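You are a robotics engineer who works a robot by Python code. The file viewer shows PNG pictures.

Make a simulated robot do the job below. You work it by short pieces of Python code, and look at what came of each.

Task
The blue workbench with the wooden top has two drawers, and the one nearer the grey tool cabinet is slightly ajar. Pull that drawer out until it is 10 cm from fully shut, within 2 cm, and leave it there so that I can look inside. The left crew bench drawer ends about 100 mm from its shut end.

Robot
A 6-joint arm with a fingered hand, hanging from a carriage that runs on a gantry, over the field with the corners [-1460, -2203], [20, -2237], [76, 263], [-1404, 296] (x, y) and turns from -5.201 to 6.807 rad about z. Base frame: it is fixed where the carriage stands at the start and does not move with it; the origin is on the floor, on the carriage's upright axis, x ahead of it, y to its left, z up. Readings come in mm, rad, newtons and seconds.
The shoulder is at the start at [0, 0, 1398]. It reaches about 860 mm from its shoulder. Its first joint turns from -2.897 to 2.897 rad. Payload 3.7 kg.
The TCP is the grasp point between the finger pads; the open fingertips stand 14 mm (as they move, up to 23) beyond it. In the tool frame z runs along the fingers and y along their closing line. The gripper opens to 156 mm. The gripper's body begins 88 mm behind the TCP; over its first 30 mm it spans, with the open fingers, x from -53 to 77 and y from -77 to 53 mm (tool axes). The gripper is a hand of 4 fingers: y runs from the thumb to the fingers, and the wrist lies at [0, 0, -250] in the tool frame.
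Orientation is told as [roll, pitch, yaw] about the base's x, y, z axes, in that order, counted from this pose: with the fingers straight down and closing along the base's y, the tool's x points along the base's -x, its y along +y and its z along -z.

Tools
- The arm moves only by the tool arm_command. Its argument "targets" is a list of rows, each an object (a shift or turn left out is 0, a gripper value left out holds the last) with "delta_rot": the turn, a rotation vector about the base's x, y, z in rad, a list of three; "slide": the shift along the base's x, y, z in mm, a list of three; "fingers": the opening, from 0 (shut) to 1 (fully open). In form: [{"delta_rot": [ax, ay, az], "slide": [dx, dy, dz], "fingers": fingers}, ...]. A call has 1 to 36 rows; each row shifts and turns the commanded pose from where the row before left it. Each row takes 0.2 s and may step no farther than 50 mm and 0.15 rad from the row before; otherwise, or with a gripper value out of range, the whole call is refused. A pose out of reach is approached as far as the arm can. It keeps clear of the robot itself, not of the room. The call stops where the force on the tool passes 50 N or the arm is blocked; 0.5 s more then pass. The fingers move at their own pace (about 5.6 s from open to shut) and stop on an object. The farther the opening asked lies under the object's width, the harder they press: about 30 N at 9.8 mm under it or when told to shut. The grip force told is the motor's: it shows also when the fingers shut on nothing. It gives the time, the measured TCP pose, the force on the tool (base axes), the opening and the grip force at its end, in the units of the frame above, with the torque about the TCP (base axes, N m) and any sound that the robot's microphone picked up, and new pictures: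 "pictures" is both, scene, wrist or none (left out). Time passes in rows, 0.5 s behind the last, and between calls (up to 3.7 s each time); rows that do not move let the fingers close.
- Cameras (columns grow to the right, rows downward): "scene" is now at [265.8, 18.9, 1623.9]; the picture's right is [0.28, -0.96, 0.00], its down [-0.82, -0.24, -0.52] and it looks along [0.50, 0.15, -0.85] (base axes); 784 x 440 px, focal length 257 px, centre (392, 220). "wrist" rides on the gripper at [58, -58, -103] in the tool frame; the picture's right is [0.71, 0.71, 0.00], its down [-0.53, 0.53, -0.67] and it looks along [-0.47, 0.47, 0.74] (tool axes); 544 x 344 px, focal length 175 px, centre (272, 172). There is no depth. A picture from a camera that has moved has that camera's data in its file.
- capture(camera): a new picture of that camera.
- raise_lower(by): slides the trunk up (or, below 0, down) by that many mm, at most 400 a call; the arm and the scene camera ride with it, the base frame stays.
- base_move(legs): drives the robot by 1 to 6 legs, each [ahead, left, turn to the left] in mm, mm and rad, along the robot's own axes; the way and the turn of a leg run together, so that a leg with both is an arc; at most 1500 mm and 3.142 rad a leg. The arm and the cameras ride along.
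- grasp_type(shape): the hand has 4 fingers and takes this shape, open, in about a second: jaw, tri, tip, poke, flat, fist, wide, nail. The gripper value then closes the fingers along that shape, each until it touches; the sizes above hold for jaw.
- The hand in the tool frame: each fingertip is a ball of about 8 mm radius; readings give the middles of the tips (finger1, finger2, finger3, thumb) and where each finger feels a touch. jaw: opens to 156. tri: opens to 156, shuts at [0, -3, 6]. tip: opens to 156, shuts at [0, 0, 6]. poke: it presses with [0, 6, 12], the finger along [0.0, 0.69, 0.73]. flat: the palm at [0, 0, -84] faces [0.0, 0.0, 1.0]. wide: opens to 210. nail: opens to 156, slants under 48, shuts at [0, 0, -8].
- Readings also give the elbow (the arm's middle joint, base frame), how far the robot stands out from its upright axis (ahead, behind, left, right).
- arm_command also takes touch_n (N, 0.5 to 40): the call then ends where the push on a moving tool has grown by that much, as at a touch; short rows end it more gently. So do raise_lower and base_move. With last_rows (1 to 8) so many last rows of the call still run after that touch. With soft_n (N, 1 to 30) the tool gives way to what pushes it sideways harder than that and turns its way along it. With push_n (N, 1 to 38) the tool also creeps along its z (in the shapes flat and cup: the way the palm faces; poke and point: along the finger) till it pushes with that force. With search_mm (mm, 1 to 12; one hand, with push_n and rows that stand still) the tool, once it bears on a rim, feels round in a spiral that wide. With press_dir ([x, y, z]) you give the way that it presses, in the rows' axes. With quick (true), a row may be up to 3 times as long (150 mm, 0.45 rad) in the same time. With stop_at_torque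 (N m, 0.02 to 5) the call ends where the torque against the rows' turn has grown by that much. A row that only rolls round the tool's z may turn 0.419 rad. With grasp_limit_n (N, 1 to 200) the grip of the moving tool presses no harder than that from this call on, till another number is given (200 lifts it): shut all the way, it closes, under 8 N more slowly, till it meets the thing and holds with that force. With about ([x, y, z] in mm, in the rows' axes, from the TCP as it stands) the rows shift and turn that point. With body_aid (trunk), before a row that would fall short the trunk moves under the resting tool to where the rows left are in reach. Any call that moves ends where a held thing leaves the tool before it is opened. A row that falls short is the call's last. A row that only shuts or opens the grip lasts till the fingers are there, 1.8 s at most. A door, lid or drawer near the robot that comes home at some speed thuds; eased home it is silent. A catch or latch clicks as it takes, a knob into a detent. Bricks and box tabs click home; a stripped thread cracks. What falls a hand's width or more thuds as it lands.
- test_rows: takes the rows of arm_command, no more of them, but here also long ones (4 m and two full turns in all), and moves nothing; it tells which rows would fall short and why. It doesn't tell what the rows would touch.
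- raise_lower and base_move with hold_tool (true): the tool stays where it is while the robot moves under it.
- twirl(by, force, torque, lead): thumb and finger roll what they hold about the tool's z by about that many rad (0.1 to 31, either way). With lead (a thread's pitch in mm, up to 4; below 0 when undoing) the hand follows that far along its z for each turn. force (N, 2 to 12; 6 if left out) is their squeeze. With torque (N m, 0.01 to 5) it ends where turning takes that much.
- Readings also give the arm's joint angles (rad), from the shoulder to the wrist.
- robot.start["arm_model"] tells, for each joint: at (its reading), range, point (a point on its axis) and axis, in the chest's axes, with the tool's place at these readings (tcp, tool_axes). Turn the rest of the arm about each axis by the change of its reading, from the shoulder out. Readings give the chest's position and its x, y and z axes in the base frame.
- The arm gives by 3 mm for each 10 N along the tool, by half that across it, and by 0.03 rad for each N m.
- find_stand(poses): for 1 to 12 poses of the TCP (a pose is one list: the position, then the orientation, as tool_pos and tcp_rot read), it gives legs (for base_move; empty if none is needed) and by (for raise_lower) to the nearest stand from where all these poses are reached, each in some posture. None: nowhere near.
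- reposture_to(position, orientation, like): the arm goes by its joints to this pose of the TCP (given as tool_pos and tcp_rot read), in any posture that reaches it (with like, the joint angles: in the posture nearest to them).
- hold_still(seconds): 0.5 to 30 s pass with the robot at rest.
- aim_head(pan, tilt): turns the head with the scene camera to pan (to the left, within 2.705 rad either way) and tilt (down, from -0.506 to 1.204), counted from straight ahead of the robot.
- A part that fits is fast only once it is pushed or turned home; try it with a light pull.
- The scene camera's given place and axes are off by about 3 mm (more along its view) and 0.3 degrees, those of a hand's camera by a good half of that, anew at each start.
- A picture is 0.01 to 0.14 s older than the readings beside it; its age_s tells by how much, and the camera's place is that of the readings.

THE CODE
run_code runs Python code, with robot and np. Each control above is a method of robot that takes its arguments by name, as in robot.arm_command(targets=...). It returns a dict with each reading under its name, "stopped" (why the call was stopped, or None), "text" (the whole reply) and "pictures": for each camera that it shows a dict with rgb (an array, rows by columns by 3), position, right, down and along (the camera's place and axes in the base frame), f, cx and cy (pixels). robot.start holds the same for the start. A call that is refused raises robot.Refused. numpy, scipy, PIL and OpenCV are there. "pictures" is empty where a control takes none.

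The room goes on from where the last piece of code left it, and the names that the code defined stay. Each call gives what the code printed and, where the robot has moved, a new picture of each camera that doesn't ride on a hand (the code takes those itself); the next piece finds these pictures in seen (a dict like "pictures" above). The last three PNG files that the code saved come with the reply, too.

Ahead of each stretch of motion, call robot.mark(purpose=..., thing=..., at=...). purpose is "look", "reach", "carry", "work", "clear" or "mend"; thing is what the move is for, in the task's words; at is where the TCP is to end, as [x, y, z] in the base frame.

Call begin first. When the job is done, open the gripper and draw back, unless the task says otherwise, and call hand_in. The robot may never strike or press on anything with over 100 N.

Request:
begin()

```text
The code runs in /workdir/runs/start0.
time: 0.0
tool_pos: [436.5, -4.3, 936.3]
tcp_rot: [-0.001, 0.0, 0.001]
contact_force: [-0.3, -0.7, -1.2]
wrist_torque: [-0.06, 0.02, 0.0]
gripper_width: 155.7
finger_force: 0.0
shape: jaw
fingertips: [[86.4, 0.0, 5.9], [0.0, 86.9, 6.5], [-85.1, -0.3, 6.0], [-0.3, -85.6, 6.0]]
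joint angles: [0.01, 0.456, 0.0, 1.543, 0.0, -1.998, -1.581]
elbow: [182.7, -2.3, 1106.2]
trunk travel left (down, up): [-464.0, 215.0]
robot x, y, heading: [3.4, 1.2, -0.003]
stands out: [532.0, 94.0, 94.0, 99.0]
chest position: [-0.6, -0.2, 1398.9]
chest axes: [[1.0, 0.0, 0.0], [0.0, 1.0, 0.0], [0.0, 0.0, 1.0]]
head pan, tilt: [0.281, 1.019]
at 0 s; pictures: scene
```

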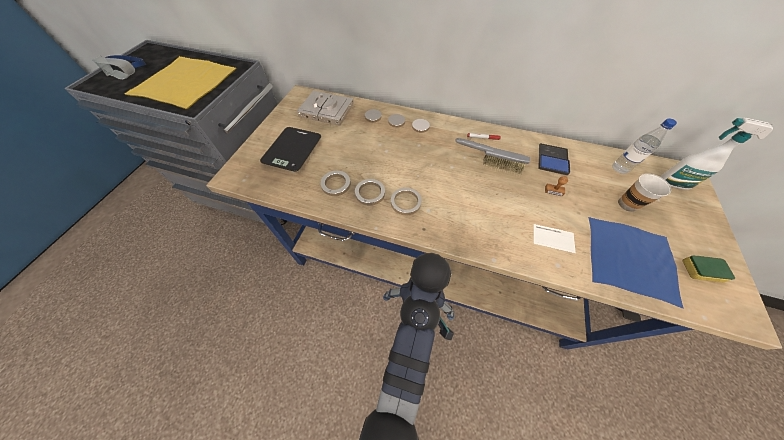

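```python
import json
from PIL import Image
s=robot.start
for k,v in s.items():
    if k not in('pictures','text'): print(k,v)
p=s['pictures']['scene']
print({k:v for k,v in p.items() if k!='rgb'})
im=Image.fromarray(p['rgb']);im.resize((1568,880),Image.LANCZOS).save('s0.png')
im.crop((230,170,450,300)).resize((1320,780),Image.LANCZOS).save('s0c.png')
w=robot.capture(camera='wrist')
print(w['text'])
pw=w['pictures']['wrist'];print({k:v for k,v in pw.items() if k!='rgb'})
Image.fromarray(pw['rgb']).resize((1088,688),Image.LANCZOS).save('w0.png')
```

```text
stopped None
time 0.0
tool_pos [436.5, -4.3, 936.3]
tcp_rot [-0.001, 0.0, 0.001]
contact_force [-0.3, -0.7, -1.2]
wrist_torque [-0.06, 0.02, 0.0]
gripper_width 155.7
finger_force 0.0
shape jaw
fingertips [[86.4, 0.0, 5.9], [0.0, 86.9, 6.5], [-85.1, -0.3, 6.0], [-0.3, -85.6, 6.0]]
joint angles [0.01, 0.456, 0.0, 1.543, 0.0, -1.998, -1.581]
elbow [182.7, -2.3, 1106.2]
trunk travel left (down, up) [-464.0, 215.0]
robot x, y, heading [3.4, 1.2, -0.003]
stands out [532.0, 94.0, 94.0, 99.0]
chest position [-0.6, -0.2, 1398.9]
chest axes [[1.0, 0.0, 0.0], [0.0, 1.0, 0.0], [0.0, 0.0, 1.0]]
head pan, tilt [0.281, 1.019]
arm_model {'at': [0.01047, 0.45483, 0.0, 1.5427, 0.0, -1.99753, -1.58127], 'range': [[-2.86234, 2.86234], [-1.15192, 2.16421], [0.0, 0.0], [0.03491, 2.56563], [-1.46608, 1.46608], [-2.00713, 2.00713], [-3.00197, 3.00197]], 'point': [[0.0, 0.0, 98.4], [0.0, 0.0, 0.0], [44.7, -0.5, -91.4], [180.6, -1.9, -289.4], [370.3, -3.9, -241.7], [436.9, -4.6, -211.5], [436.9, -4.6, -281.5]], 'axis': [[0.0, 0.0, -1.0], [-0.0105, -0.9999, 0.0], [0.0, 0.0, 0.0], [-0.0105, -0.9999, 0.0], [0.4139, -0.0044, -0.9103], [-0.0105, -0.9999, 0.0], [0.0, 0.0, -1.0]], 'slides': [False, False, False, False, False, False, False], 'tcp': [436.9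, -4.6, -461.8], 'tool_axes': [[-1.0, -0.0001, 0.0], [-0.0001, 1.0, 0.0], [0.0, 0.0, -1.0]]}
{'position': array([ 265.8,   18.9, 1623.9]), 'right': array([ 0.2772, -0.9608,  0.    ]), 'down': array([-0.8184, -0.2362, -0.5238]), 'along': array([ 0.5033,  0.1452, -0.8518]), 'f': 257.0, 'cx': 392.0, 'cy': 220.0, 'age_s': 0.034}
taken
{'position': array([ 377.1,  -63.7, 1040.1]), 'right': array([-0.7071,  0.7071, -0.0013]), 'down': array([0.5252, 0.5266, 0.6685]), 'along': array([ 0.4733,  0.4721, -0.7437]), 'f': 174.9, 'cx': 272.0, 'cy': 172.0, 'age_s': 0.054}
at 0 s; pictures: s0.png, s0c.png, w0.png
```

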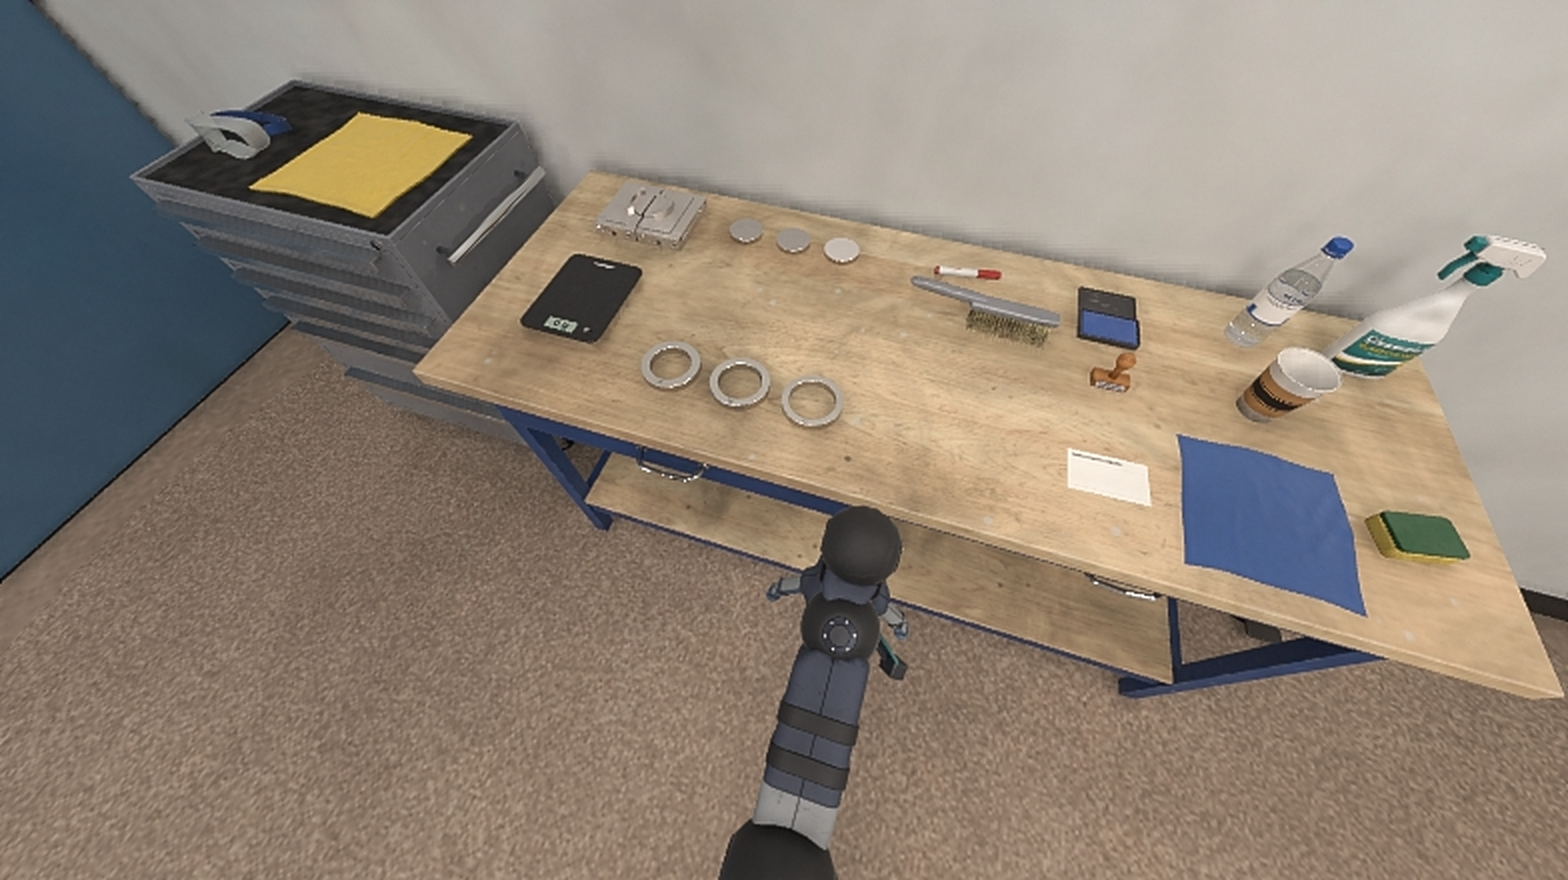

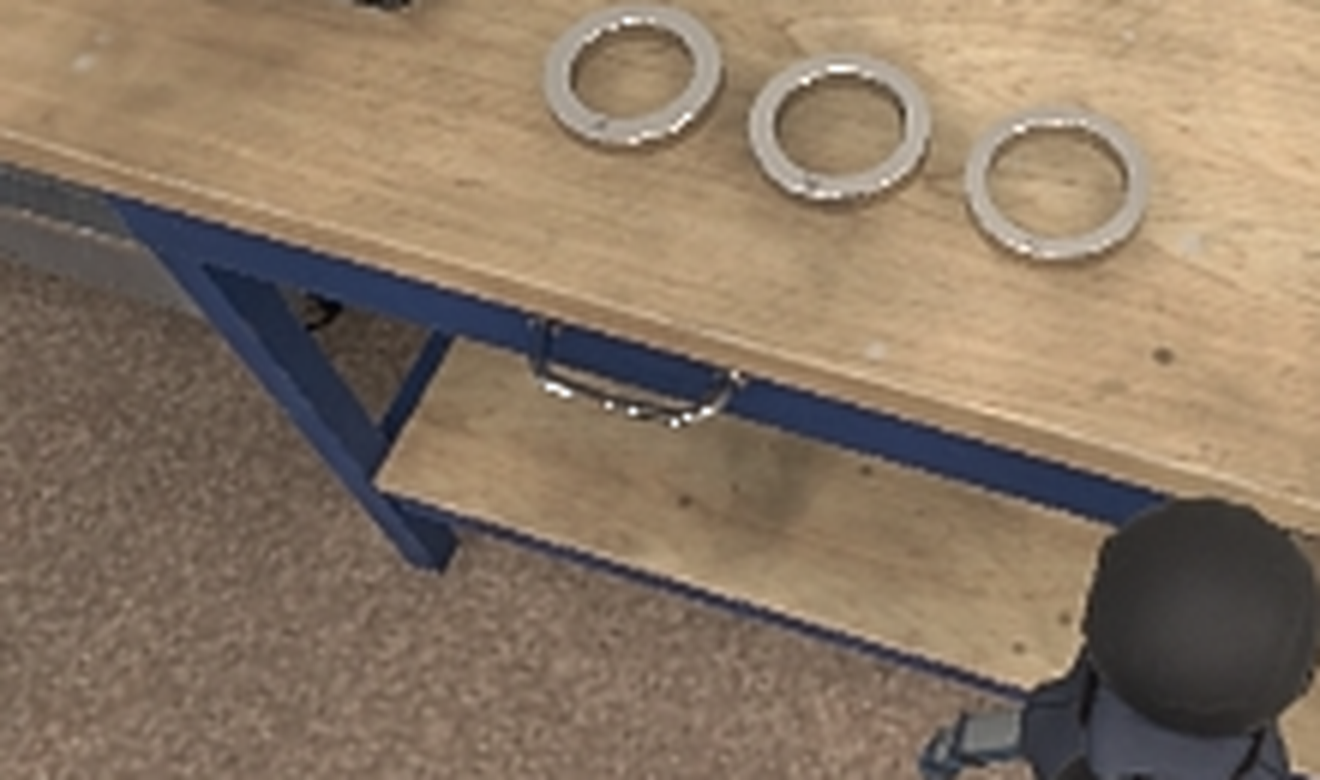

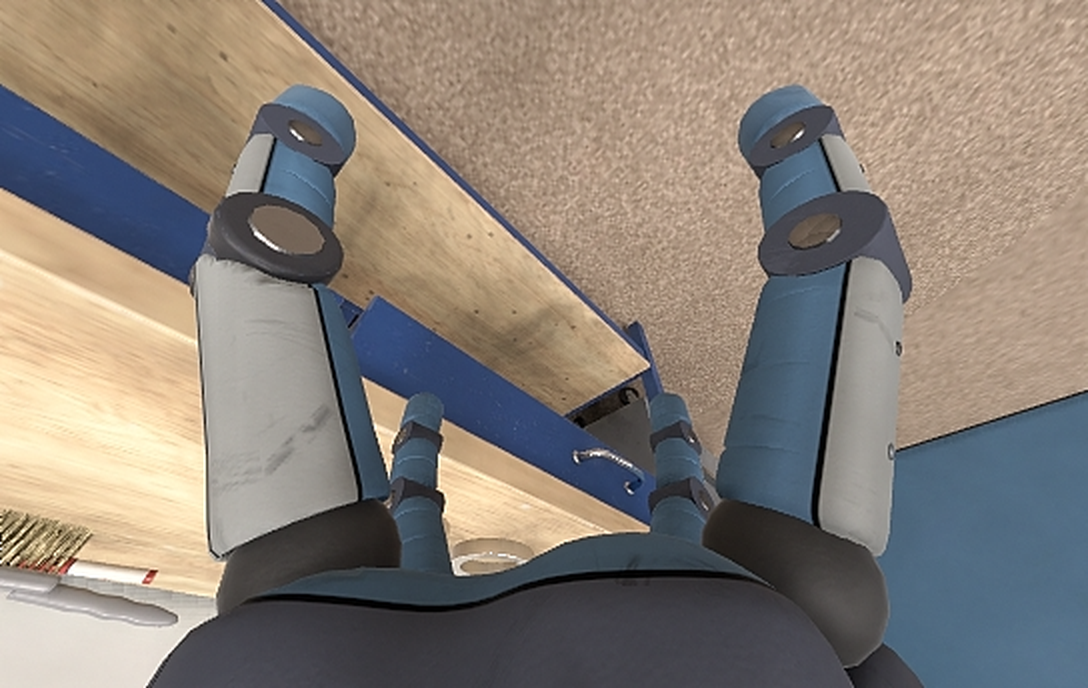

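```python
def ray(p,u,v):
    d=np.array(p['along'])+np.array(p['right'])*(u-p['cx'])/p['f']+np.array(p['down'])*(v-p['cy'])/p['f']
    return np.array(p['position'],float),d/np.linalg.norm(d)
def tri(*rs):
    A=np.zeros((3,3));b=np.zeros(3)
    for o,d in rs:
        M=np.eye(3)-np.outer(d,d);A+=M;b+=M@o
    x=np.linalg.solve(A,b)
    return x.round(1),[round(float(np.linalg.norm(np.cross(x-o,d))),1) for o,d in rs]
def onz(p,u,v,z):
    o,d=ray(p,u,v);return (o+d*(z-o[2])/d[2]).round(1)
def proj(p,X):
    q=np.array(X)-p['position'];z=q@p['along']
    return np.array([p['cx']+p['f']*(q@p['right'])/z,p['cy']+p['f']*(q@p['down'])/z])
def crop(p,box,k,name):
    Image.fromarray(p['rgb']).crop(box).resize(((box[2]-box[0])*k,(box[3]-box[1])*k),Image.BICUBIC).save(name)
p0=p;pw0=pw
print(tri(ray(p,353,233),ray(pw,289,228.5)))
print(tri(ray(p,320,223.7),ray(pw,315,244)))
print('leg foot',onz(p,302,265,0),onz(pw,318,161,0), onz(p,560,347,0))
for z in(800,850,900):
    print(z,[onz(p,u/2,v/2,z) for u,v in[(415,371),(1562,690),(591,171),(1420,340)]])
crop(pw,(260,190,350,270),12,'a.png')
crop(pw,(150,130,230,210),12,'b.png')
crop(p,(305,212,365,252),20,'c.png')
```

```text
(array([666.9, 289.4, 777.5]), [3.7, 3.7])
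(array([672.6, 426.1, 774. ]), [2.5, 2.5])
leg foot [718.3 776.7   0. ] [713.6 763.2   0. ] [ 675.3 -857.8    0. ]
800 [array([702.4, 932.6, 800. ]), array([  656.6, -1041.3,   800. ]), array([1446. ,  916.8,  800. ]), array([ 1370.6, -1077.3,   800. ])]
850 [array([675.9, 877.2, 850. ]), array([ 632.8, -977. ,  850. ]), array([1374.4,  862.3,  850. ]), array([ 1303.5, -1010.7,   850. ])]
900 [array([649.4, 821.7, 900. ]), array([ 609.1, -912.6,  900. ]), array([1302.8,  807.9,  900. ]), array([1236.5, -944.2,  900. ])]
at 0 s; pictures: a.png, b.png, c.png
```

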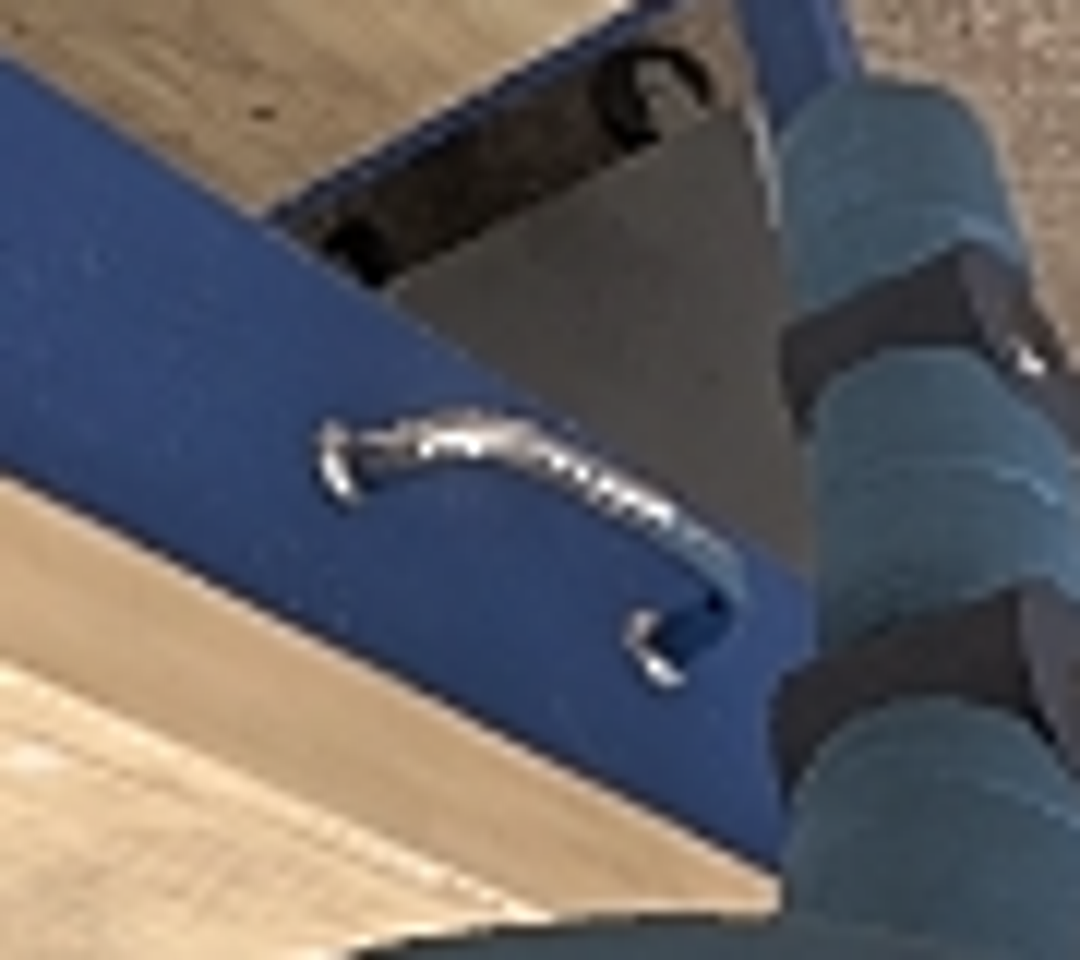

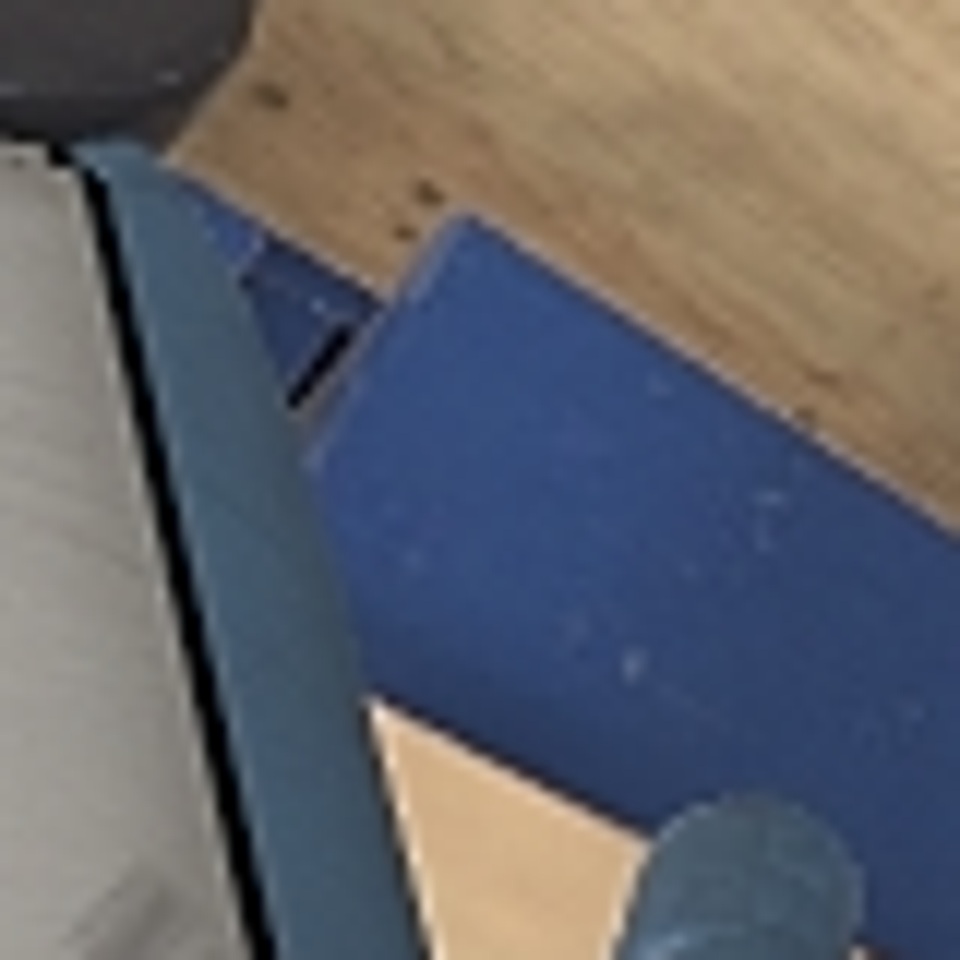

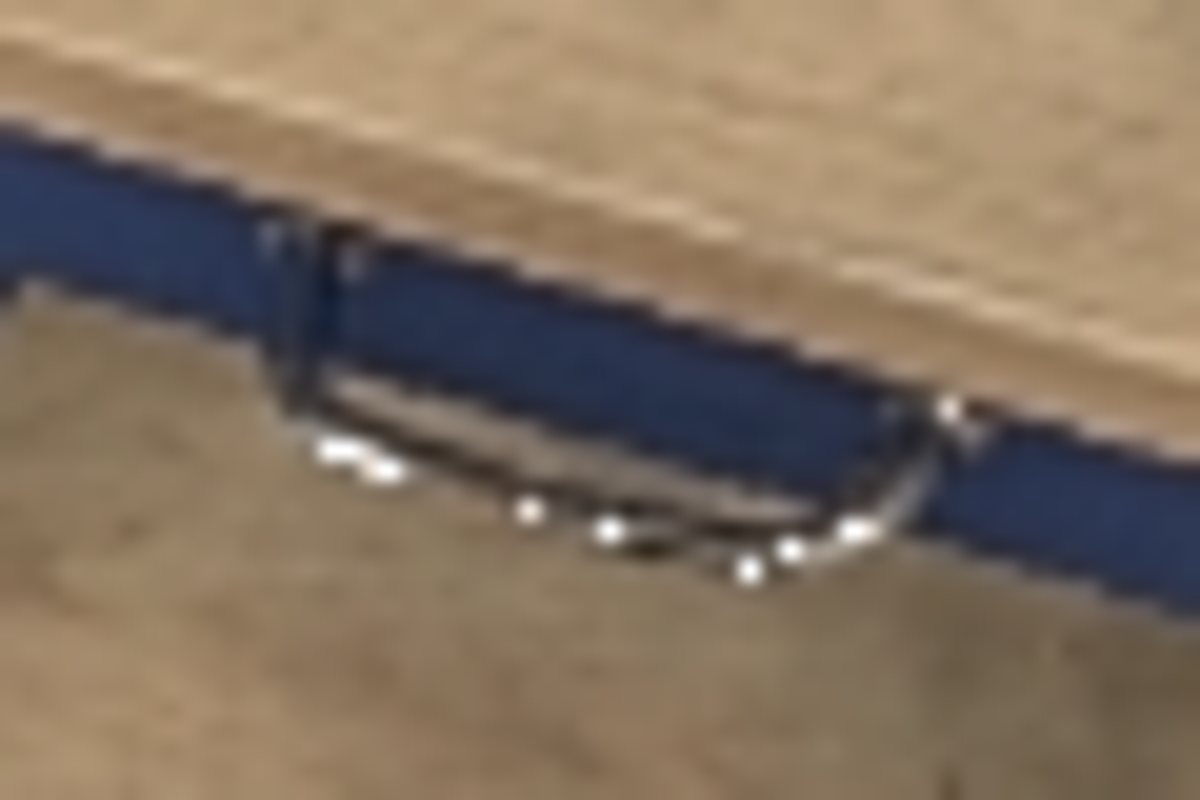

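```python
from scipy import ndimage as ndi
a=-0.0226
N=np.array([np.cos(a),np.sin(a),0]);T=np.array([-np.sin(a),np.cos(a),0]);Z=np.array([0,0,1.])
def edge(p,A,B,half=3,n=25,ch=lambda r:r[...,0]):
    # coords: continuous (pixel centre at +0.5)
    g=ch(p['rgb'].astype(float));A=np.array(A,float);B=np.array(B,float)
    t=(B-A)/np.linalg.norm(B-A);m=np.array([-t[1],t[0]]);out=[]
    ss=np.arange(-half,half+.01,.1)
    for k in np.linspace(0,1,n):
        c=A+(B-A)*k;P=c+ss[:,None]*m
        v=ndi.map_coordinates(g,[P[:,1]-.5,P[:,0]-.5],order=1)
        d=np.abs(ndi.gaussian_filter1d(v,5,order=1));out.append(P[d.argmax()])
    return np.array(out)
def slope(p,pts):
    r=[ray(p,*q)[1] for q in pts];s=np.array([(d@N)/-d[2] for d in r]);return np.median(s),s.std(),s[:5].mean()-s[-5:].mean()
def meet(p1,s1,p2,s2):
    o1=p1['position'];o2=p2['position']
    z=(o1@N+s1*o1[2]-o2@N-s2*o2[2])/(s1-s2);return round(o1@N+s1*(o1[2]-z),1),round(z,1)
sLb=slope(p0,edge(p0,(355,240),(410,255.5),2));wLb=slope(pw0,edge(pw0,(192,150),(295,220)))
print('left bottom',sLb,wLb,meet(p0,sLb[0],pw0,wLb[0]))
wRb=slope(pw0,edge(pw0,(3,44),(100,105)));print('right bottom',wRb)
zb=meet(p0,sLb[0],pw0,wLb[0])[1]
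print('right front n',pw0['position']@N+wRb[0]*(pw0['position'][2]-zb))
sTb=slope(p0,edge(p0,(260,205),(410,247.5),2));wTb=slope(pw0,edge(pw0,(230,214),(322,261)))
print('top lower edge',sTb,wTb,meet(p0,sTb[0],pw0,wTb[0]))
print('top lower right',slope(pw0,edge(pw0,(3,95),(92,141))))
crop(p0,(530,275,590,315),20,'c.png')
print('handle mid L',onz(p0,305+560/20,212+510/20,776)@N,onz(p0,305+560/20,212+510/20,776))
o,d=ray(pw0,260+600/12,190+480/12);print(onz(pw0,260+600/12,190+480/12,776))
f1=tri(ray(p0,305+935/20,212+415/20),ray(pw0,260+345/12,190+460/12));f2=tri(ray(p0,305+315/20,212+240/20),ray(pw0,260+660/12,190+645/12));print(f1,f2,f1[0]@N,f2[0]@N,f1[0]@T,f2[0]@T)
```

```text
left bottom (np.float64(0.44014294786441505), np.float64(0.000704951199984319), np.float64(0.00046360049807514514)) (np.float64(0.8790106230666073), np.float64(0.005884075443371115), np.float64(-0.006620958403589894)) (np.float64(666.5), np.float64(712.4))
right bottom (np.float64(0.9726535214895222), np.float64(0.0007075651538022428), np.float64(0.0004467868097488559))
right front n 697.1817567461351
top lower edge (np.float64(0.47627570782764617), np.float64(0.0011309771575699651), np.float64(0.0025068656808207024)) (np.float64(1.3009030252009017), np.float64(0.001332191081814563), np.float64(0.0025229427663613357)) (np.float64(638.6), np.float64(840.1))
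top lower right (np.float64(1.3034095758231596), np.float64(0.0011070517775389397), np.float64(-0.00038130993227225574))
handle mid L 624.4613325943117 [632.6 353.  776. ]
[626.8 341.  776. ]
(array([670.5, 295.2, 772.4]), [2.1, 2.1]) (array([670.9, 422.3, 775.3]), [3.1, 3.1]) 663.6578229078486 661.185505276897 310.27662511574175 437.3532069297475
at 0 s; pictures: c.png
```

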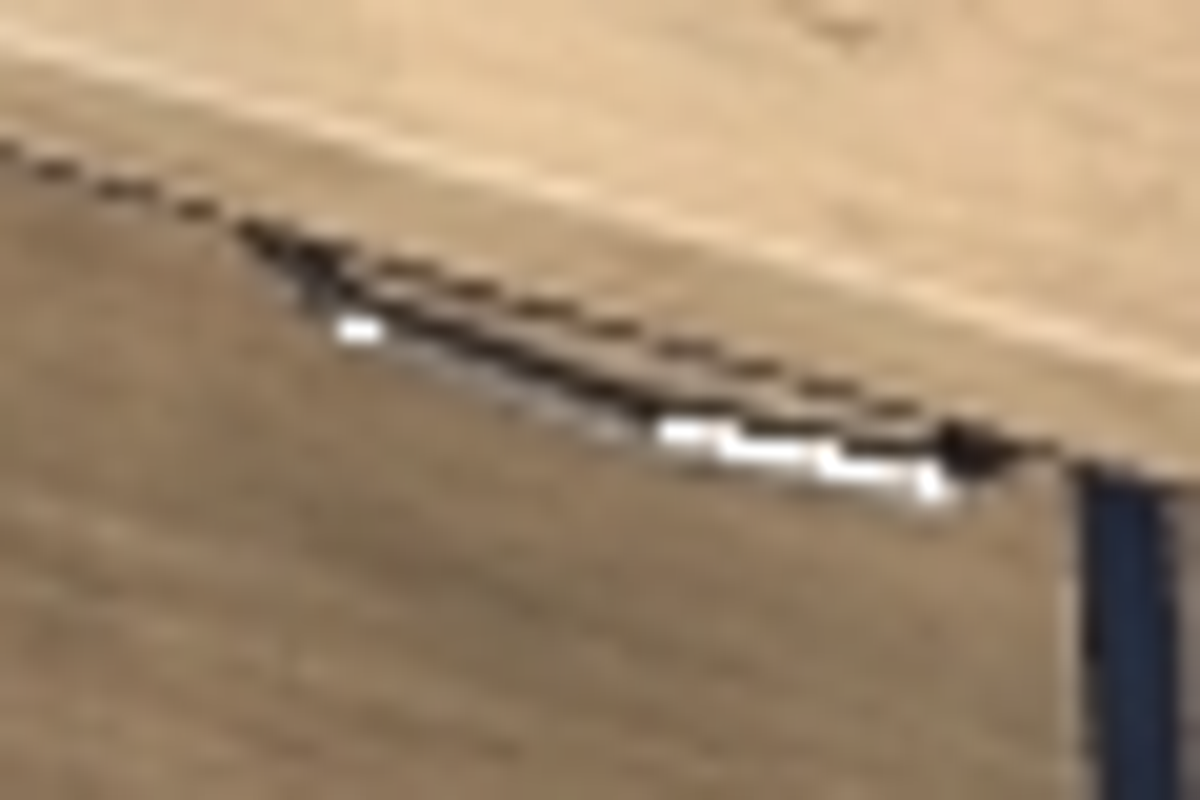

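```python
from scipy.spatial.transform import Rotation as Ro, Slerp
from scipy.optimize import least_squares
print('handle R n',onz(p0,530+630/20,275+420/20,776)@N)
R0=np.diag([-1.,1,-1])
def Rt(rpy): return Ro.from_euler('xyz',rpy).as_matrix()@R0
ori=[np.pi/2,0,-np.pi/2+a];print(Rt(ori).round(3))
H=623*N+374*T+775*Z;print(H)
poses=[list(H+N*k)+ori for k in(5,-70,-150)]
r=robot.find_stand(poses=[[float(x) for x in q] for q in poses]);print(r['text'])
am=s['arm_model']
def fk(q):
    R=np.eye(3);t=np.zeros(3);pts=[]
    for i in range(7):
        ax=np.array(am['axis'][i]);pt=np.array(am['point'][i]);pts.append(R@pt+t)
        Ri=Ro.from_rotvec(ax*(q[i]-am['at'][i])).as_matrix()
        t=t+R@(pt-Ri@pt);R=R@Ri
    return R@np.array(am['tcp'])+t,R@np.array(am['tool_axes']).T,pts
lo=np.array(am['range'])[:,0]-1e-6;hi=np.array(am['range'])[:,1]+1e-6
def ik(P,R,q0):
    f=lambda q:np.r_[fk(q)[0]-P,300*Ro.from_matrix(fk(q)[1]@R.T).as_rotvec()]
    r=least_squares(f,np.clip(q0,lo+1e-7,hi-1e-7),bounds=(lo,hi));return r.x,np.linalg.norm(r.fun)
for ch in([0,250,1398-220],[0,250,1398-260],[0,0,998]):
    ch=np.array(ch,float);print('chest',ch)
    q=np.array(am['at']);P0=fk(q)[0]+ch;sl=Slerp([0,1],Ro.from_matrix([R0,Rt(ori)]))
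    for k in np.linspace(0,1,6):
        q,e=ik(P0+(H-90*N-P0)*k-ch,sl(k).as_matrix(),q);print(round(k,1),q.round(2),round(e,1),(fk(q)[2][3]+ch).round())
    for k in(5,-70,-150):
        q,e=ik(H+k*N-ch,Rt(ori),q);print(k,q.round(2),round(e,1),(fk(q)[2][3]+ch).round())
```

```text
handle R n 649.9373608840519
[[ 0.023  0.     1.   ]
 [ 1.    -0.    -0.023]
 [ 0.     1.    -0.   ]]
[631.29258553 359.82589048 775.        ]
legs: [[68.6, 81.9, 0.0]]
by: -400.0
chest [   0.  250. 1178.]
0.0 [ 0.01  0.45  0.    1.54  0.   -2.   -1.58] 0.0 [181. 248. 889.]
0.2 [-0.04  0.37  0.    1.71  0.73 -1.86 -1.96] 0.0 [156. 257. 875.]
0.4 [-0.12  0.36  0.    1.83  1.45 -1.8  -2.32] 25.1 [151. 269. 873.]
0.6 [-0.27  0.29  0.    2.08  1.47 -1.62 -1.93] 87.7 [127. 285. 863.]
0.8 [-0.13 -0.05  0.    1.72 -0.07 -0.37 -0.21] 0.0 [ 19. 252. 837.]
1.0 [-0.5   0.08  0.    1.36  0.53  0.11  0.06] 0.0 [ 55. 280. 843.]
5 [-0.36  0.39  0.    0.92  0.4   0.24  0.1 ] 0.0 [150. 306. 877.]
-70 [-0.46  0.14  0.    1.29  0.49  0.13  0.07] 0.0 [ 73. 286. 847.]
-150 [-0.65 -0.07  0.    1.53  0.68  0.08  0.07] 0.0 [  9. 257. 837.]
chest [   0.  250. 1138.]
0.0 [ 0.01  0.45  0.    1.54  0.   -2.   -1.58] 0.0 [181. 248. 849.]
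0.2 [-0.03  0.37  0.    1.73  0.67 -1.89 -1.91] 0.0 [157. 255. 835.]
0.4 [-0.12  0.36  0.    1.84  1.46 -1.81 -2.32] 14.0 [153. 268. 833.]
0.6 [-0.26  0.3   0.    2.1   1.47 -1.63 -1.93] 72.2 [131. 284. 825.]
0.8 [-0.13 -0.04  0.    1.84 -0.08 -0.48 -0.2 ] 0.0 [ 20. 252. 797.]
1.0 [-0.5   0.06  0.    1.55  0.52 -0.03 -0.02] 0.0 [ 48. 276. 801.]
5 [-0.36  0.34  0.    1.16  0.38  0.07  0.03] 0.0 [136. 301. 829.]
-70 [-0.46  0.11  0.    1.48  0.49 -0.02 -0.01] 0.0 [ 65. 283. 805.]
-150 [-0.65 -0.09  0.    1.71  0.68 -0.04 -0.03] 0.0 [  4. 253. 797.]
chest [  0.   0. 998.]
0.0 [ 0.01  0.45  0.    1.54  0.   -2.   -1.58] 0.0 [181.  -2. 709.]
0.2 [-0.13  0.39  0.    1.81  0.48 -1.94 -1.62] 0.0 [160.  21. 697.]
0.4 [-0.35  0.34  0.    1.98  0.91 -1.7  -1.58] 0.1 [137.  50. 690.]
0.6 [-0.54  0.23  0.    2.04  0.47 -1.25 -0.75] 2.3 [ 96.  57. 676.]
0.8 [-0.86  0.35  0.    1.8   0.88 -0.69 -0.67] 0.0 [ 97. 113. 691.]
1.0 [-1.04  0.66  0.    1.17  1.08 -0.12 -0.23] 0.0 [120. 203. 751.]
5 [-0.86  0.92  0.    0.61  0.89  0.03  0.03] 0.4 [189. 221. 820.]
-70 [-1.    0.7   0.    1.09  1.03 -0.11 -0.18] 0.0 [133. 206. 760.]
-150 [-1.17  0.57  0.    1.36  1.21 -0.13 -0.33] 0.0 [ 83. 196. 732.]
at 0 s; pictures: scene
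```

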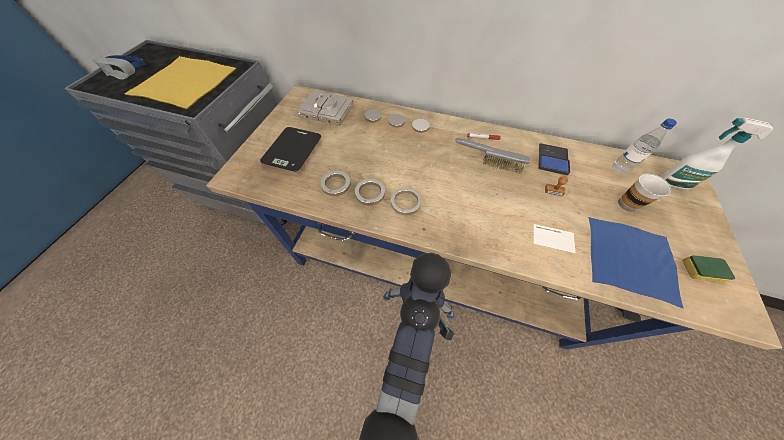

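```python
PRE=H-85*N
robot.mark(purpose='reach',thing='handle of the left crew bench drawer',at=[float(x) for x in PRE.round()])
r=robot.base_move(legs=[[0,245,0]]);print(r['text']);p1=r['pictures']['scene']
pw1=robot.capture(camera='wrist')['pictures']['wrist']
if not r['stopped']:
    r=robot.raise_lower(by=-220);print(r['stopped'])
    r=robot.grasp_type(shape='tip');print(r['text'])
pw2=robot.capture(camera='wrist')['pictures']['wrist']
crop(pw1,(0,0,544,344),2,'a.png');crop(pw2,(0,0,544,344),2,'b.png')
```

```text
time: 1.9
tool_pos: [437.1, 240.9, 935.3]
tcp_rot: [-0.001, 0.0, 0.001]
contact_force: [0.0, 0.3, -0.3]
wrist_torque: [-0.04, 0.0, 0.01]
gripper_width: 155.7
finger_force: 0.1
shape: jaw
fingertips: [[86.4, 0.0, 5.9], [0.0, 86.9, 6.5], [-85.1, -0.3, 6.0], [-0.3, -85.6, 6.0]]
joint angles: [0.01, 0.456, 0.0, 1.543, 0.0, -1.998, -1.581]
elbow: [178.7, 244.4, 1107.8]
trunk travel left (down, up): [-464.0, 215.0]
robot x, y, heading: [-3.0, 247.7, 0.002]
stands out: [532.0, 94.0, 94.0, 100.0]
chest position: [-0.1, 246.2, 1396.2]
chest axes: [[1.0, 0.0, 0.0], [0.0, 1.0, 0.0], [0.0, 0.0, 1.0]]
head pan, tilt: [0.281, 1.019]
None
time: 6.0
tool_pos: [436.2, 241.6, 716.2]
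tcp_rot: [-0.001, 0.0, 0.001]
contact_force: [0.6, -0.7, -0.2]
wrist_torque: [0.02, 0.0, 0.01]
gripper_width: 155.8
finger_force: 0.0
shape: tip
fingertips: [[113.8, 0.7, -9.8], [0.0, 86.9, 6.5], [-113.8, -0.5, -9.6], [-0.3, -85.6, 6.0]]
joint angles: [0.01, 0.456, 0.0, 1.543, 0.0, -1.998, -1.581]
elbow: [180.3, 244.5, 885.9]
trunk travel left (down, up): [-244.0, 435.0]
robot x, y, heading: [3.2, 246.1, 0.005]
stands out: [562.0, 94.0, 94.0, 100.0]
chest position: [-0.1, 246.8, 1178.4]
chest axes: [[1.0, 0.0, 0.0], [0.0, 1.0, 0.0], [0.0, 0.0, 1.0]]
head pan, tilt: [0.281, 1.019]
at 6 s; pictures: scene, a.png, b.png
```

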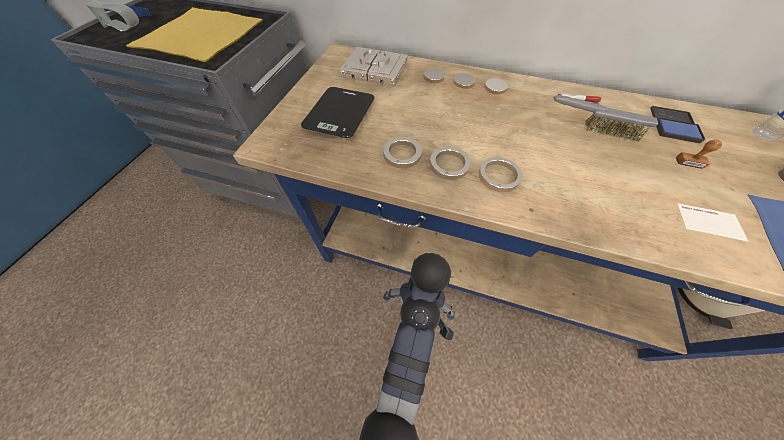

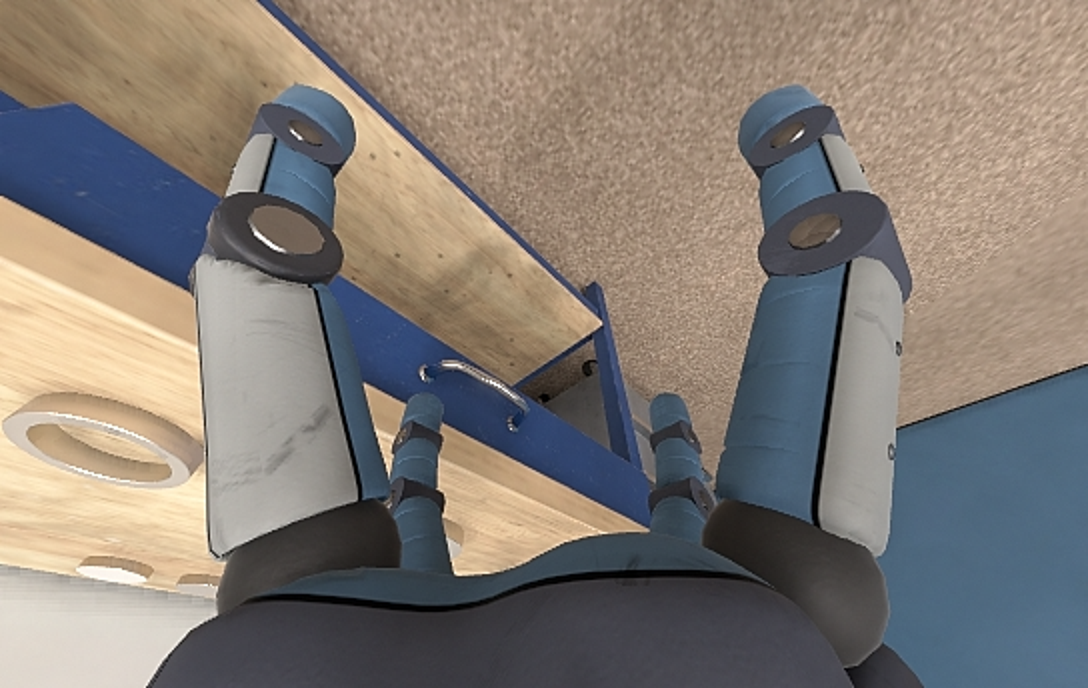

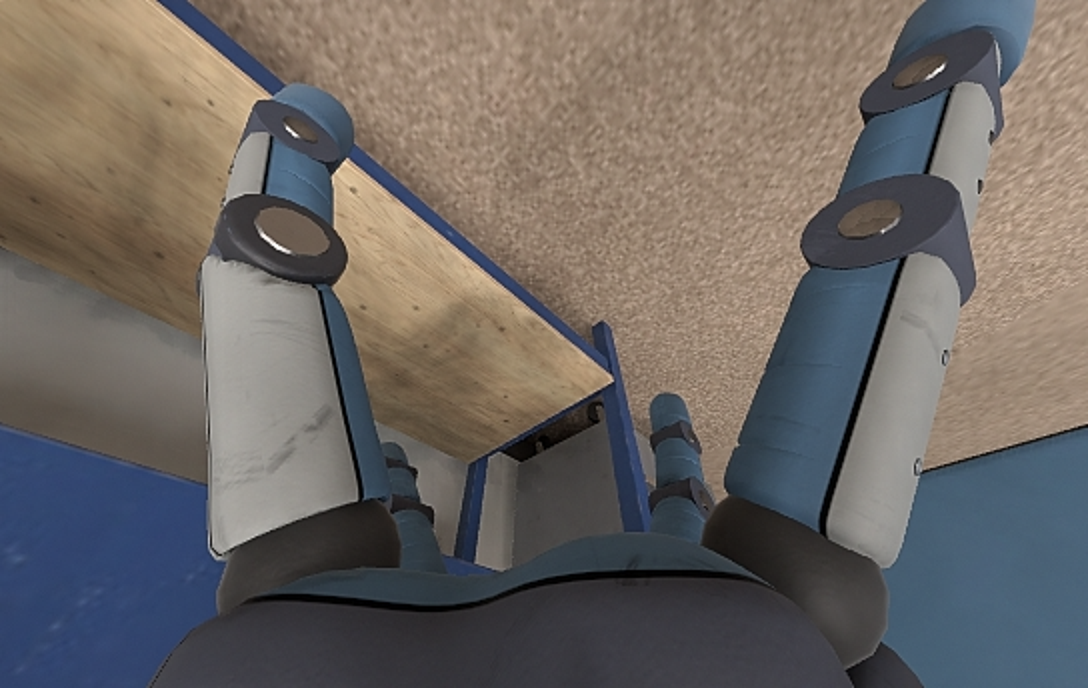

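```python
p2=seen['scene'];print(p2['position'])
crop(p2,(370,195,435,238),18,'a.png');crop(p2,(490,220,600,280),10,'b.png')
L=slope(p2,edge(p2,(432,227.5),(528,255),2));Rr=slope(p2,edge(p2,(550,252.5),(680,289.5),2));Tb=slope(p2,edge(p2,(432,215),(528,241.5),2))
print(L,Rr,Tb)
print('L',meet(p2,L[0],pw0,wLb[0]),'R',meet(p2,Rr[0],pw0,wRb[0]),'step at z=712',(Rr[0]-L[0])*(p2['position'][2]-712))
w2=slope(pw2,edge(pw2,(5,214),(100,242)));print('L low view',w2,meet(p2,L[0],pw2,w2[0]))
print(tri(ray(p0,305+935/20,212+415/20),ray(pw0,260+345/12,190+460/12),ray(pw1,213,187)))
print(tri(ray(p0,305+315/20,212+240/20),ray(pw0,260+660/12,190+645/12),ray(pw1,256.5,212)))
ch=np.array(r['chest position']);q0=np.array(r['joint angles']);RG=Rt(ori)
q1,e=ik(PRE-ch,RG,np.array([-.5,.08,0,1.36,.53,.11,.06]));print(q1,e)
def rows_from(P,R,poses,f=None):
    out=[]
    for P1,R1 in poses:
        d={'slide':[float(x) for x in P1-P],'delta_rot':[float(x) for x in Ro.from_matrix(R1@R.T).as_rotvec()]}
        if f is not None:d['fingers']=f
        out.append(d);P,R=P1,R1
    return out
Pc=np.array(r['tool_pos']);Rc=Rt(r['tcp_rot']);ps=[];q=q0
for u in np.linspace(0,1,23)[1:]:
    k=0.5*u+0.5*(3*u*u-2*u**3)
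    qq=q0+(q1-q0)*k;qq[4]=q1[4]*k*k
    P=Pc+(PRE-Pc)*k;R=fk(qq)[1]
    P[1]=(fk(qq)[0]+ch)[1]
    q,e=ik(P-ch,R,qq);ps.append((P,R));print(P.round(),(fk(qq)[0]+ch).round(),q.round(2),round(e,1))
rows=rows_from(Pc,Rc,ps,0.3)
print(max(np.linalg.norm(x['delta_rot']) for x in rows))
print(robot.test_rows(targets=rows)['text'])
```

```text
[ 265.8  265.5 1404.1]
(np.float64(0.5905577948224106), np.float64(0.003690831433804158), np.float64(0.00901368969195504)) (np.float64(0.627987185034174), np.float64(0.0020162306978832143), np.float64(0.004307489454509983)) (np.float64(0.6687452923784143), np.float64(0.0012393093314392008), np.float64(0.002496813603118153))
L (np.float64(671.8), np.float64(706.4)) R (np.float64(688.5), np.float64(721.3)) step at z=712 25.90488096556144
L low view (np.float64(2.8788324236910037), np.float64(0.035784048899777585), np.float64(0.03392819104594125)) (np.float64(664.0), np.float64(719.6))
(array([669.1, 292.6, 774.6]), [2.2, 2.8, 2.0])
(array([670.8, 421.4, 775.4]), [2.9, 3.4, 1.1])
[-0.50242943  0.10104074  0.          1.33432446  0.52899888  0.11715163
  0.06828291] 5.558345554143927e-05
[439. 248. 718.] [446. 248. 712.] [-0.    0.43  0.    1.58  0.   -1.98 -1.54] 0.0
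[442. 256. 720.] [456. 256. 706.] [-0.02  0.41  0.    1.63  0.   -1.95 -1.49] 0.0
[446. 264. 722.] [467. 264. 700.] [-0.04  0.38  0.    1.67  0.   -1.91 -1.42] 0.0
[451. 275. 724.] [480. 275. 695.] [-0.06  0.35  0.    1.72  0.   -1.86 -1.35] 0.0
[456. 286. 727.] [492. 286. 690.] [-0.09  0.32  0.    1.76 -0.   -1.81 -1.26] 0.0
[461. 298. 730.] [505. 298. 686.] [-0.11  0.29  0.    1.8  -0.02 -1.74 -1.16] 0.0
[467. 311. 733.] [518. 311. 683.] [-0.13  0.25  0.    1.84 -0.06 -1.66 -1.02] 0.0
[473. 324. 736.] [530. 324. 681.] [-0.13  0.22  0.    1.86 -0.2  -1.57 -0.8 ] 0.6
[479. 336. 739.] [541. 336. 682.] [-0.16  0.18  0.    1.88 -0.08 -1.47 -0.81] 7.8
[485. 347. 742.] [550. 347. 684.] [-0.35  0.17  0.    1.87  0.56 -1.33 -1.21] 1.8
[491. 357. 746.] [558. 357. 687.] [-0.37  0.13  0.    1.88  0.48 -1.21 -1.01] 0.1
[498. 365. 749.] [565. 365. 692.] [-0.39  0.1   0.    1.87  0.43 -1.08 -0.85] 0.0
[504. 371. 752.] [569. 371. 698.] [-0.41  0.08  0.    1.84  0.42 -0.95 -0.72] 0.0
[510. 375. 755.] [572. 375. 706.] [-0.44  0.06  0.    1.81  0.42 -0.81 -0.6 ] 0.0
[516. 376. 759.] [573. 376. 714.] [-0.46  0.04  0.    1.76  0.43 -0.67 -0.49] 0.0
[521. 376. 762.] [572. 376. 723.] [-0.48  0.04  0.    1.71  0.44 -0.54 -0.39] 0.0
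[527. 375. 764.] [570. 375. 733.] [-0.49  0.04  0.    1.65  0.46 -0.4  -0.3 ] 0.0
[532. 373. 767.] [566. 373. 742.] [-0.5   0.04  0.    1.59  0.47 -0.28 -0.21] 0.0
[536. 370. 769.] [562. 370. 752.] [-0.5   0.05  0.    1.52  0.49 -0.16 -0.12] 0.0
[540. 367. 772.] [557. 367. 760.] [-0.5   0.07  0.    1.46  0.5  -0.06 -0.05] 0.0
[543. 364. 773.] [551. 364. 768.] [-0.5   0.08  0.    1.39  0.52  0.04  0.01] 0.0
[546. 362. 775.] [546. 362. 775.] [-0.5   0.1   0.    1.33  0.53  0.12  0.07] 0.0
0.12947984015141695
would fall short: row 9, 10, 11, 12, 13 (row 9: the arm can't take that pose from this posture; short by 5.0 mm and 0.052 rad; another posture of the arm reaches the last pose; with body_aid the robot looks for a place from which the rows are in reach)
fingertips at the last pose, as now bent (base frame): [[539.0, 476.0, 774.0], [553.0, 361.0, 860.0], [534.0, 248.0, 774.0], [553.0, 362.0, 688.0]]
at 6 s; pictures: scene, a.png, b.png
```

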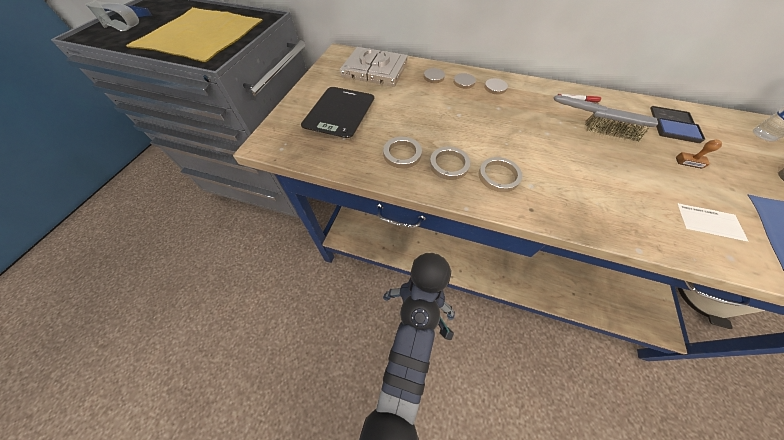

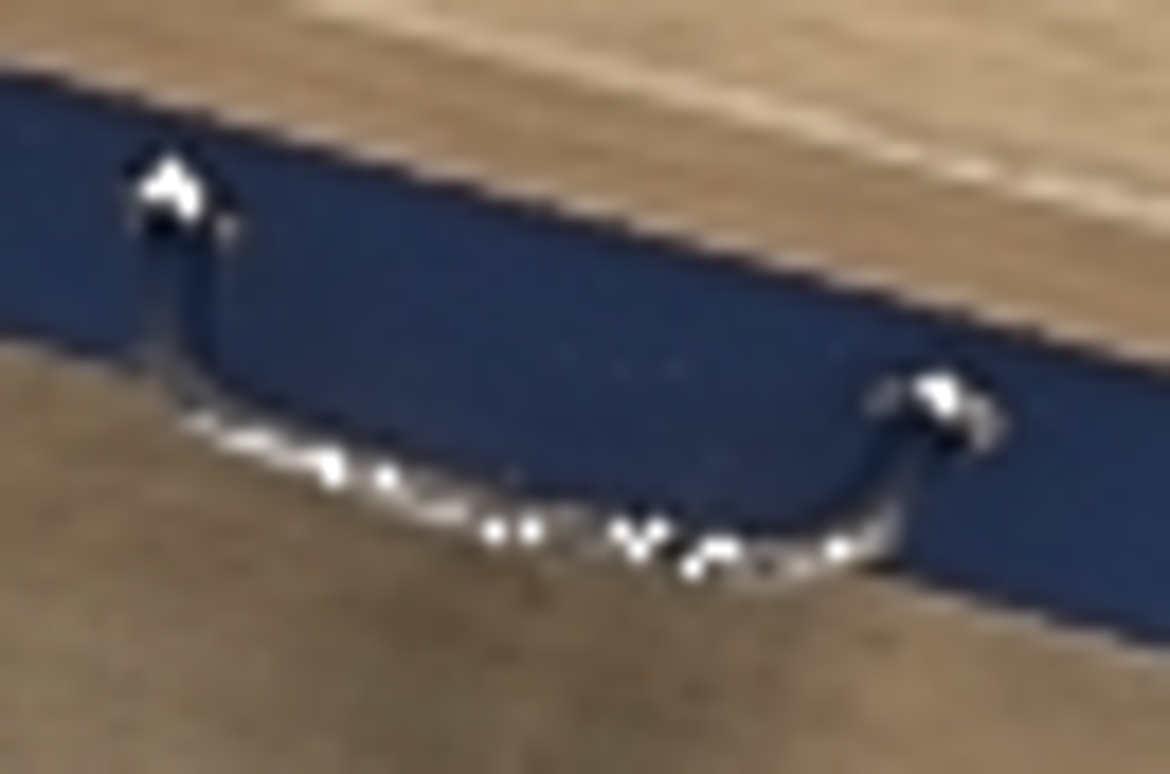

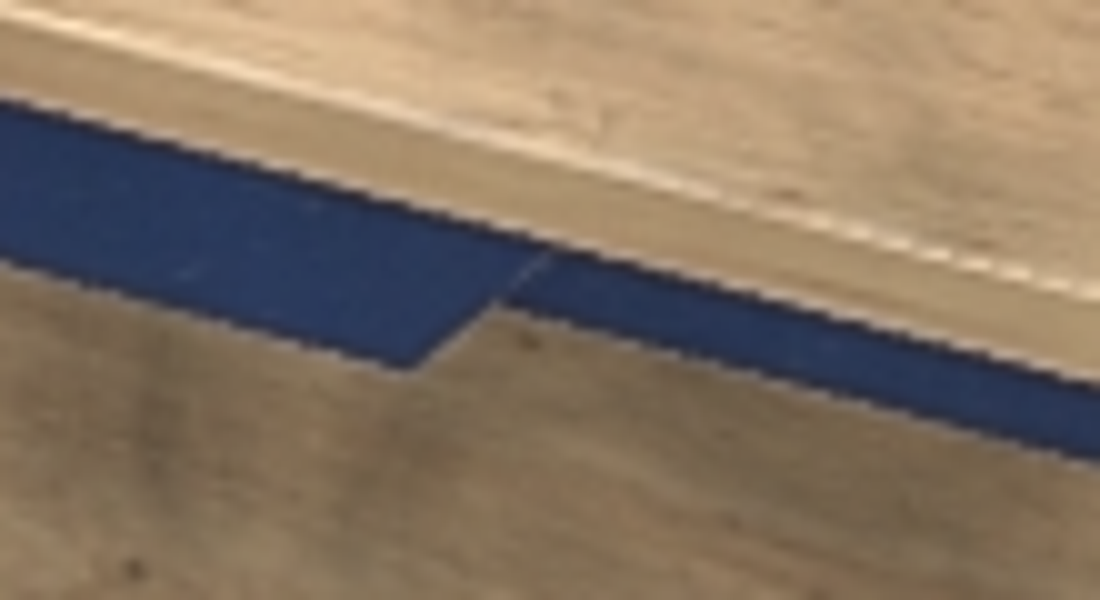

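```python
ps=[];qq=q0.copy();off=Pc-(fk(q0)[0]+ch)
pit=lambda q:q[1]+q[3]+q[5]
for u in np.linspace(0,1,23)[1:]:
    k=0.5*u+0.5*(3*u*u-2*u**3)
    P=Pc+(PRE-Pc)*k
    k5=np.clip((k-.45)/.55,0,1);k5=k5*k5*(2-k5)
    def mk(x):
        return np.array([x[0],x[1],0,x[2],q1[4]*k5,pit(q0)+(pit(q1)-pit(q0))*k-x[1]-x[2],q0[6]+(q1[6]-q0[6])*k])
    so=least_squares(lambda x:fk(mk(x))[0]+ch+off*(1-k)-P,qq[[0,1,3]]);qq=mk(so.x);R=fk(qq)[1]
    tips=[P+R@np.array(t) for t in r['fingertips']]
    ps.append((P,R));print(P.round(),qq.round(2),round(max(t@N for t in tips)))
rows=rows_from(Pc,Rc,ps,0.3)
print(max(np.linalg.norm(x['delta_rot']) for x in rows))
print(robot.test_rows(targets=rows)['text'])
```

```text
[439. 245. 718.] [ 0.    0.44  0.    1.58  0.   -1.98 -1.54] 547
[442. 248. 720.] [-0.01  0.41  0.    1.63  0.   -1.95 -1.49] 549
[446. 253. 722.] [-0.02  0.39  0.    1.67  0.   -1.91 -1.43] 551
[451. 258. 724.] [-0.03  0.35  0.    1.72  0.   -1.87 -1.36] 553
[456. 263. 727.] [-0.04  0.32  0.    1.77  0.   -1.81 -1.29] 554
[461. 269. 730.] [-0.05  0.28  0.    1.81  0.   -1.74 -1.21] 554
[467. 275. 733.] [-0.06  0.24  0.    1.85  0.   -1.66 -1.12] 553
[473. 281. 736.] [-0.07  0.2   0.    1.88  0.   -1.57 -1.03] 552
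[479. 288. 739.] [-0.09  0.16  0.    1.91  0.   -1.47 -0.94] 549
[485. 295. 742.] [-0.1   0.12  0.    1.92  0.   -1.36 -0.85] 547
[491. 302. 746.] [-0.11  0.09  0.    1.92  0.01 -1.23 -0.76] 543
[498. 308. 749.] [-0.14  0.05  0.    1.92  0.04 -1.1  -0.66] 539
[504. 315. 752.] [-0.17  0.03  0.    1.89  0.08 -0.97 -0.57] 539
[510. 322. 755.] [-0.21  0.01  0.    1.86  0.13 -0.83 -0.48] 543
[516. 328. 759.] [-0.26 -0.01  0.    1.82  0.19 -0.7  -0.39] 546
[521. 334. 762.] [-0.3  -0.01  0.    1.77  0.26 -0.56 -0.31] 548
[527. 340. 764.] [-0.35 -0.    0.    1.71  0.32 -0.43 -0.23] 549
[532. 346. 767.] [-0.4   0.01  0.    1.64  0.38 -0.31 -0.15] 549
[536. 351. 769.] [-0.44  0.03  0.    1.56  0.43 -0.19 -0.09] 548
[540. 355. 772.] [-0.47  0.05  0.    1.48  0.47 -0.07 -0.03] 547
[543. 359. 773.] [-0.49  0.08  0.    1.41  0.5   0.03  0.03] 546
[546. 362. 775.] [-0.5   0.1   0.    1.33  0.53  0.12  0.07] 545
0.13903409849989679
every row is in reach
fingertips at the last pose, as now bent (base frame): [[539.0, 475.0, 774.0], [553.0, 361.0, 860.0], [534.0, 247.0, 774.0], [553.0, 361.0, 688.0]]
at 6 s; pictures: scene
```

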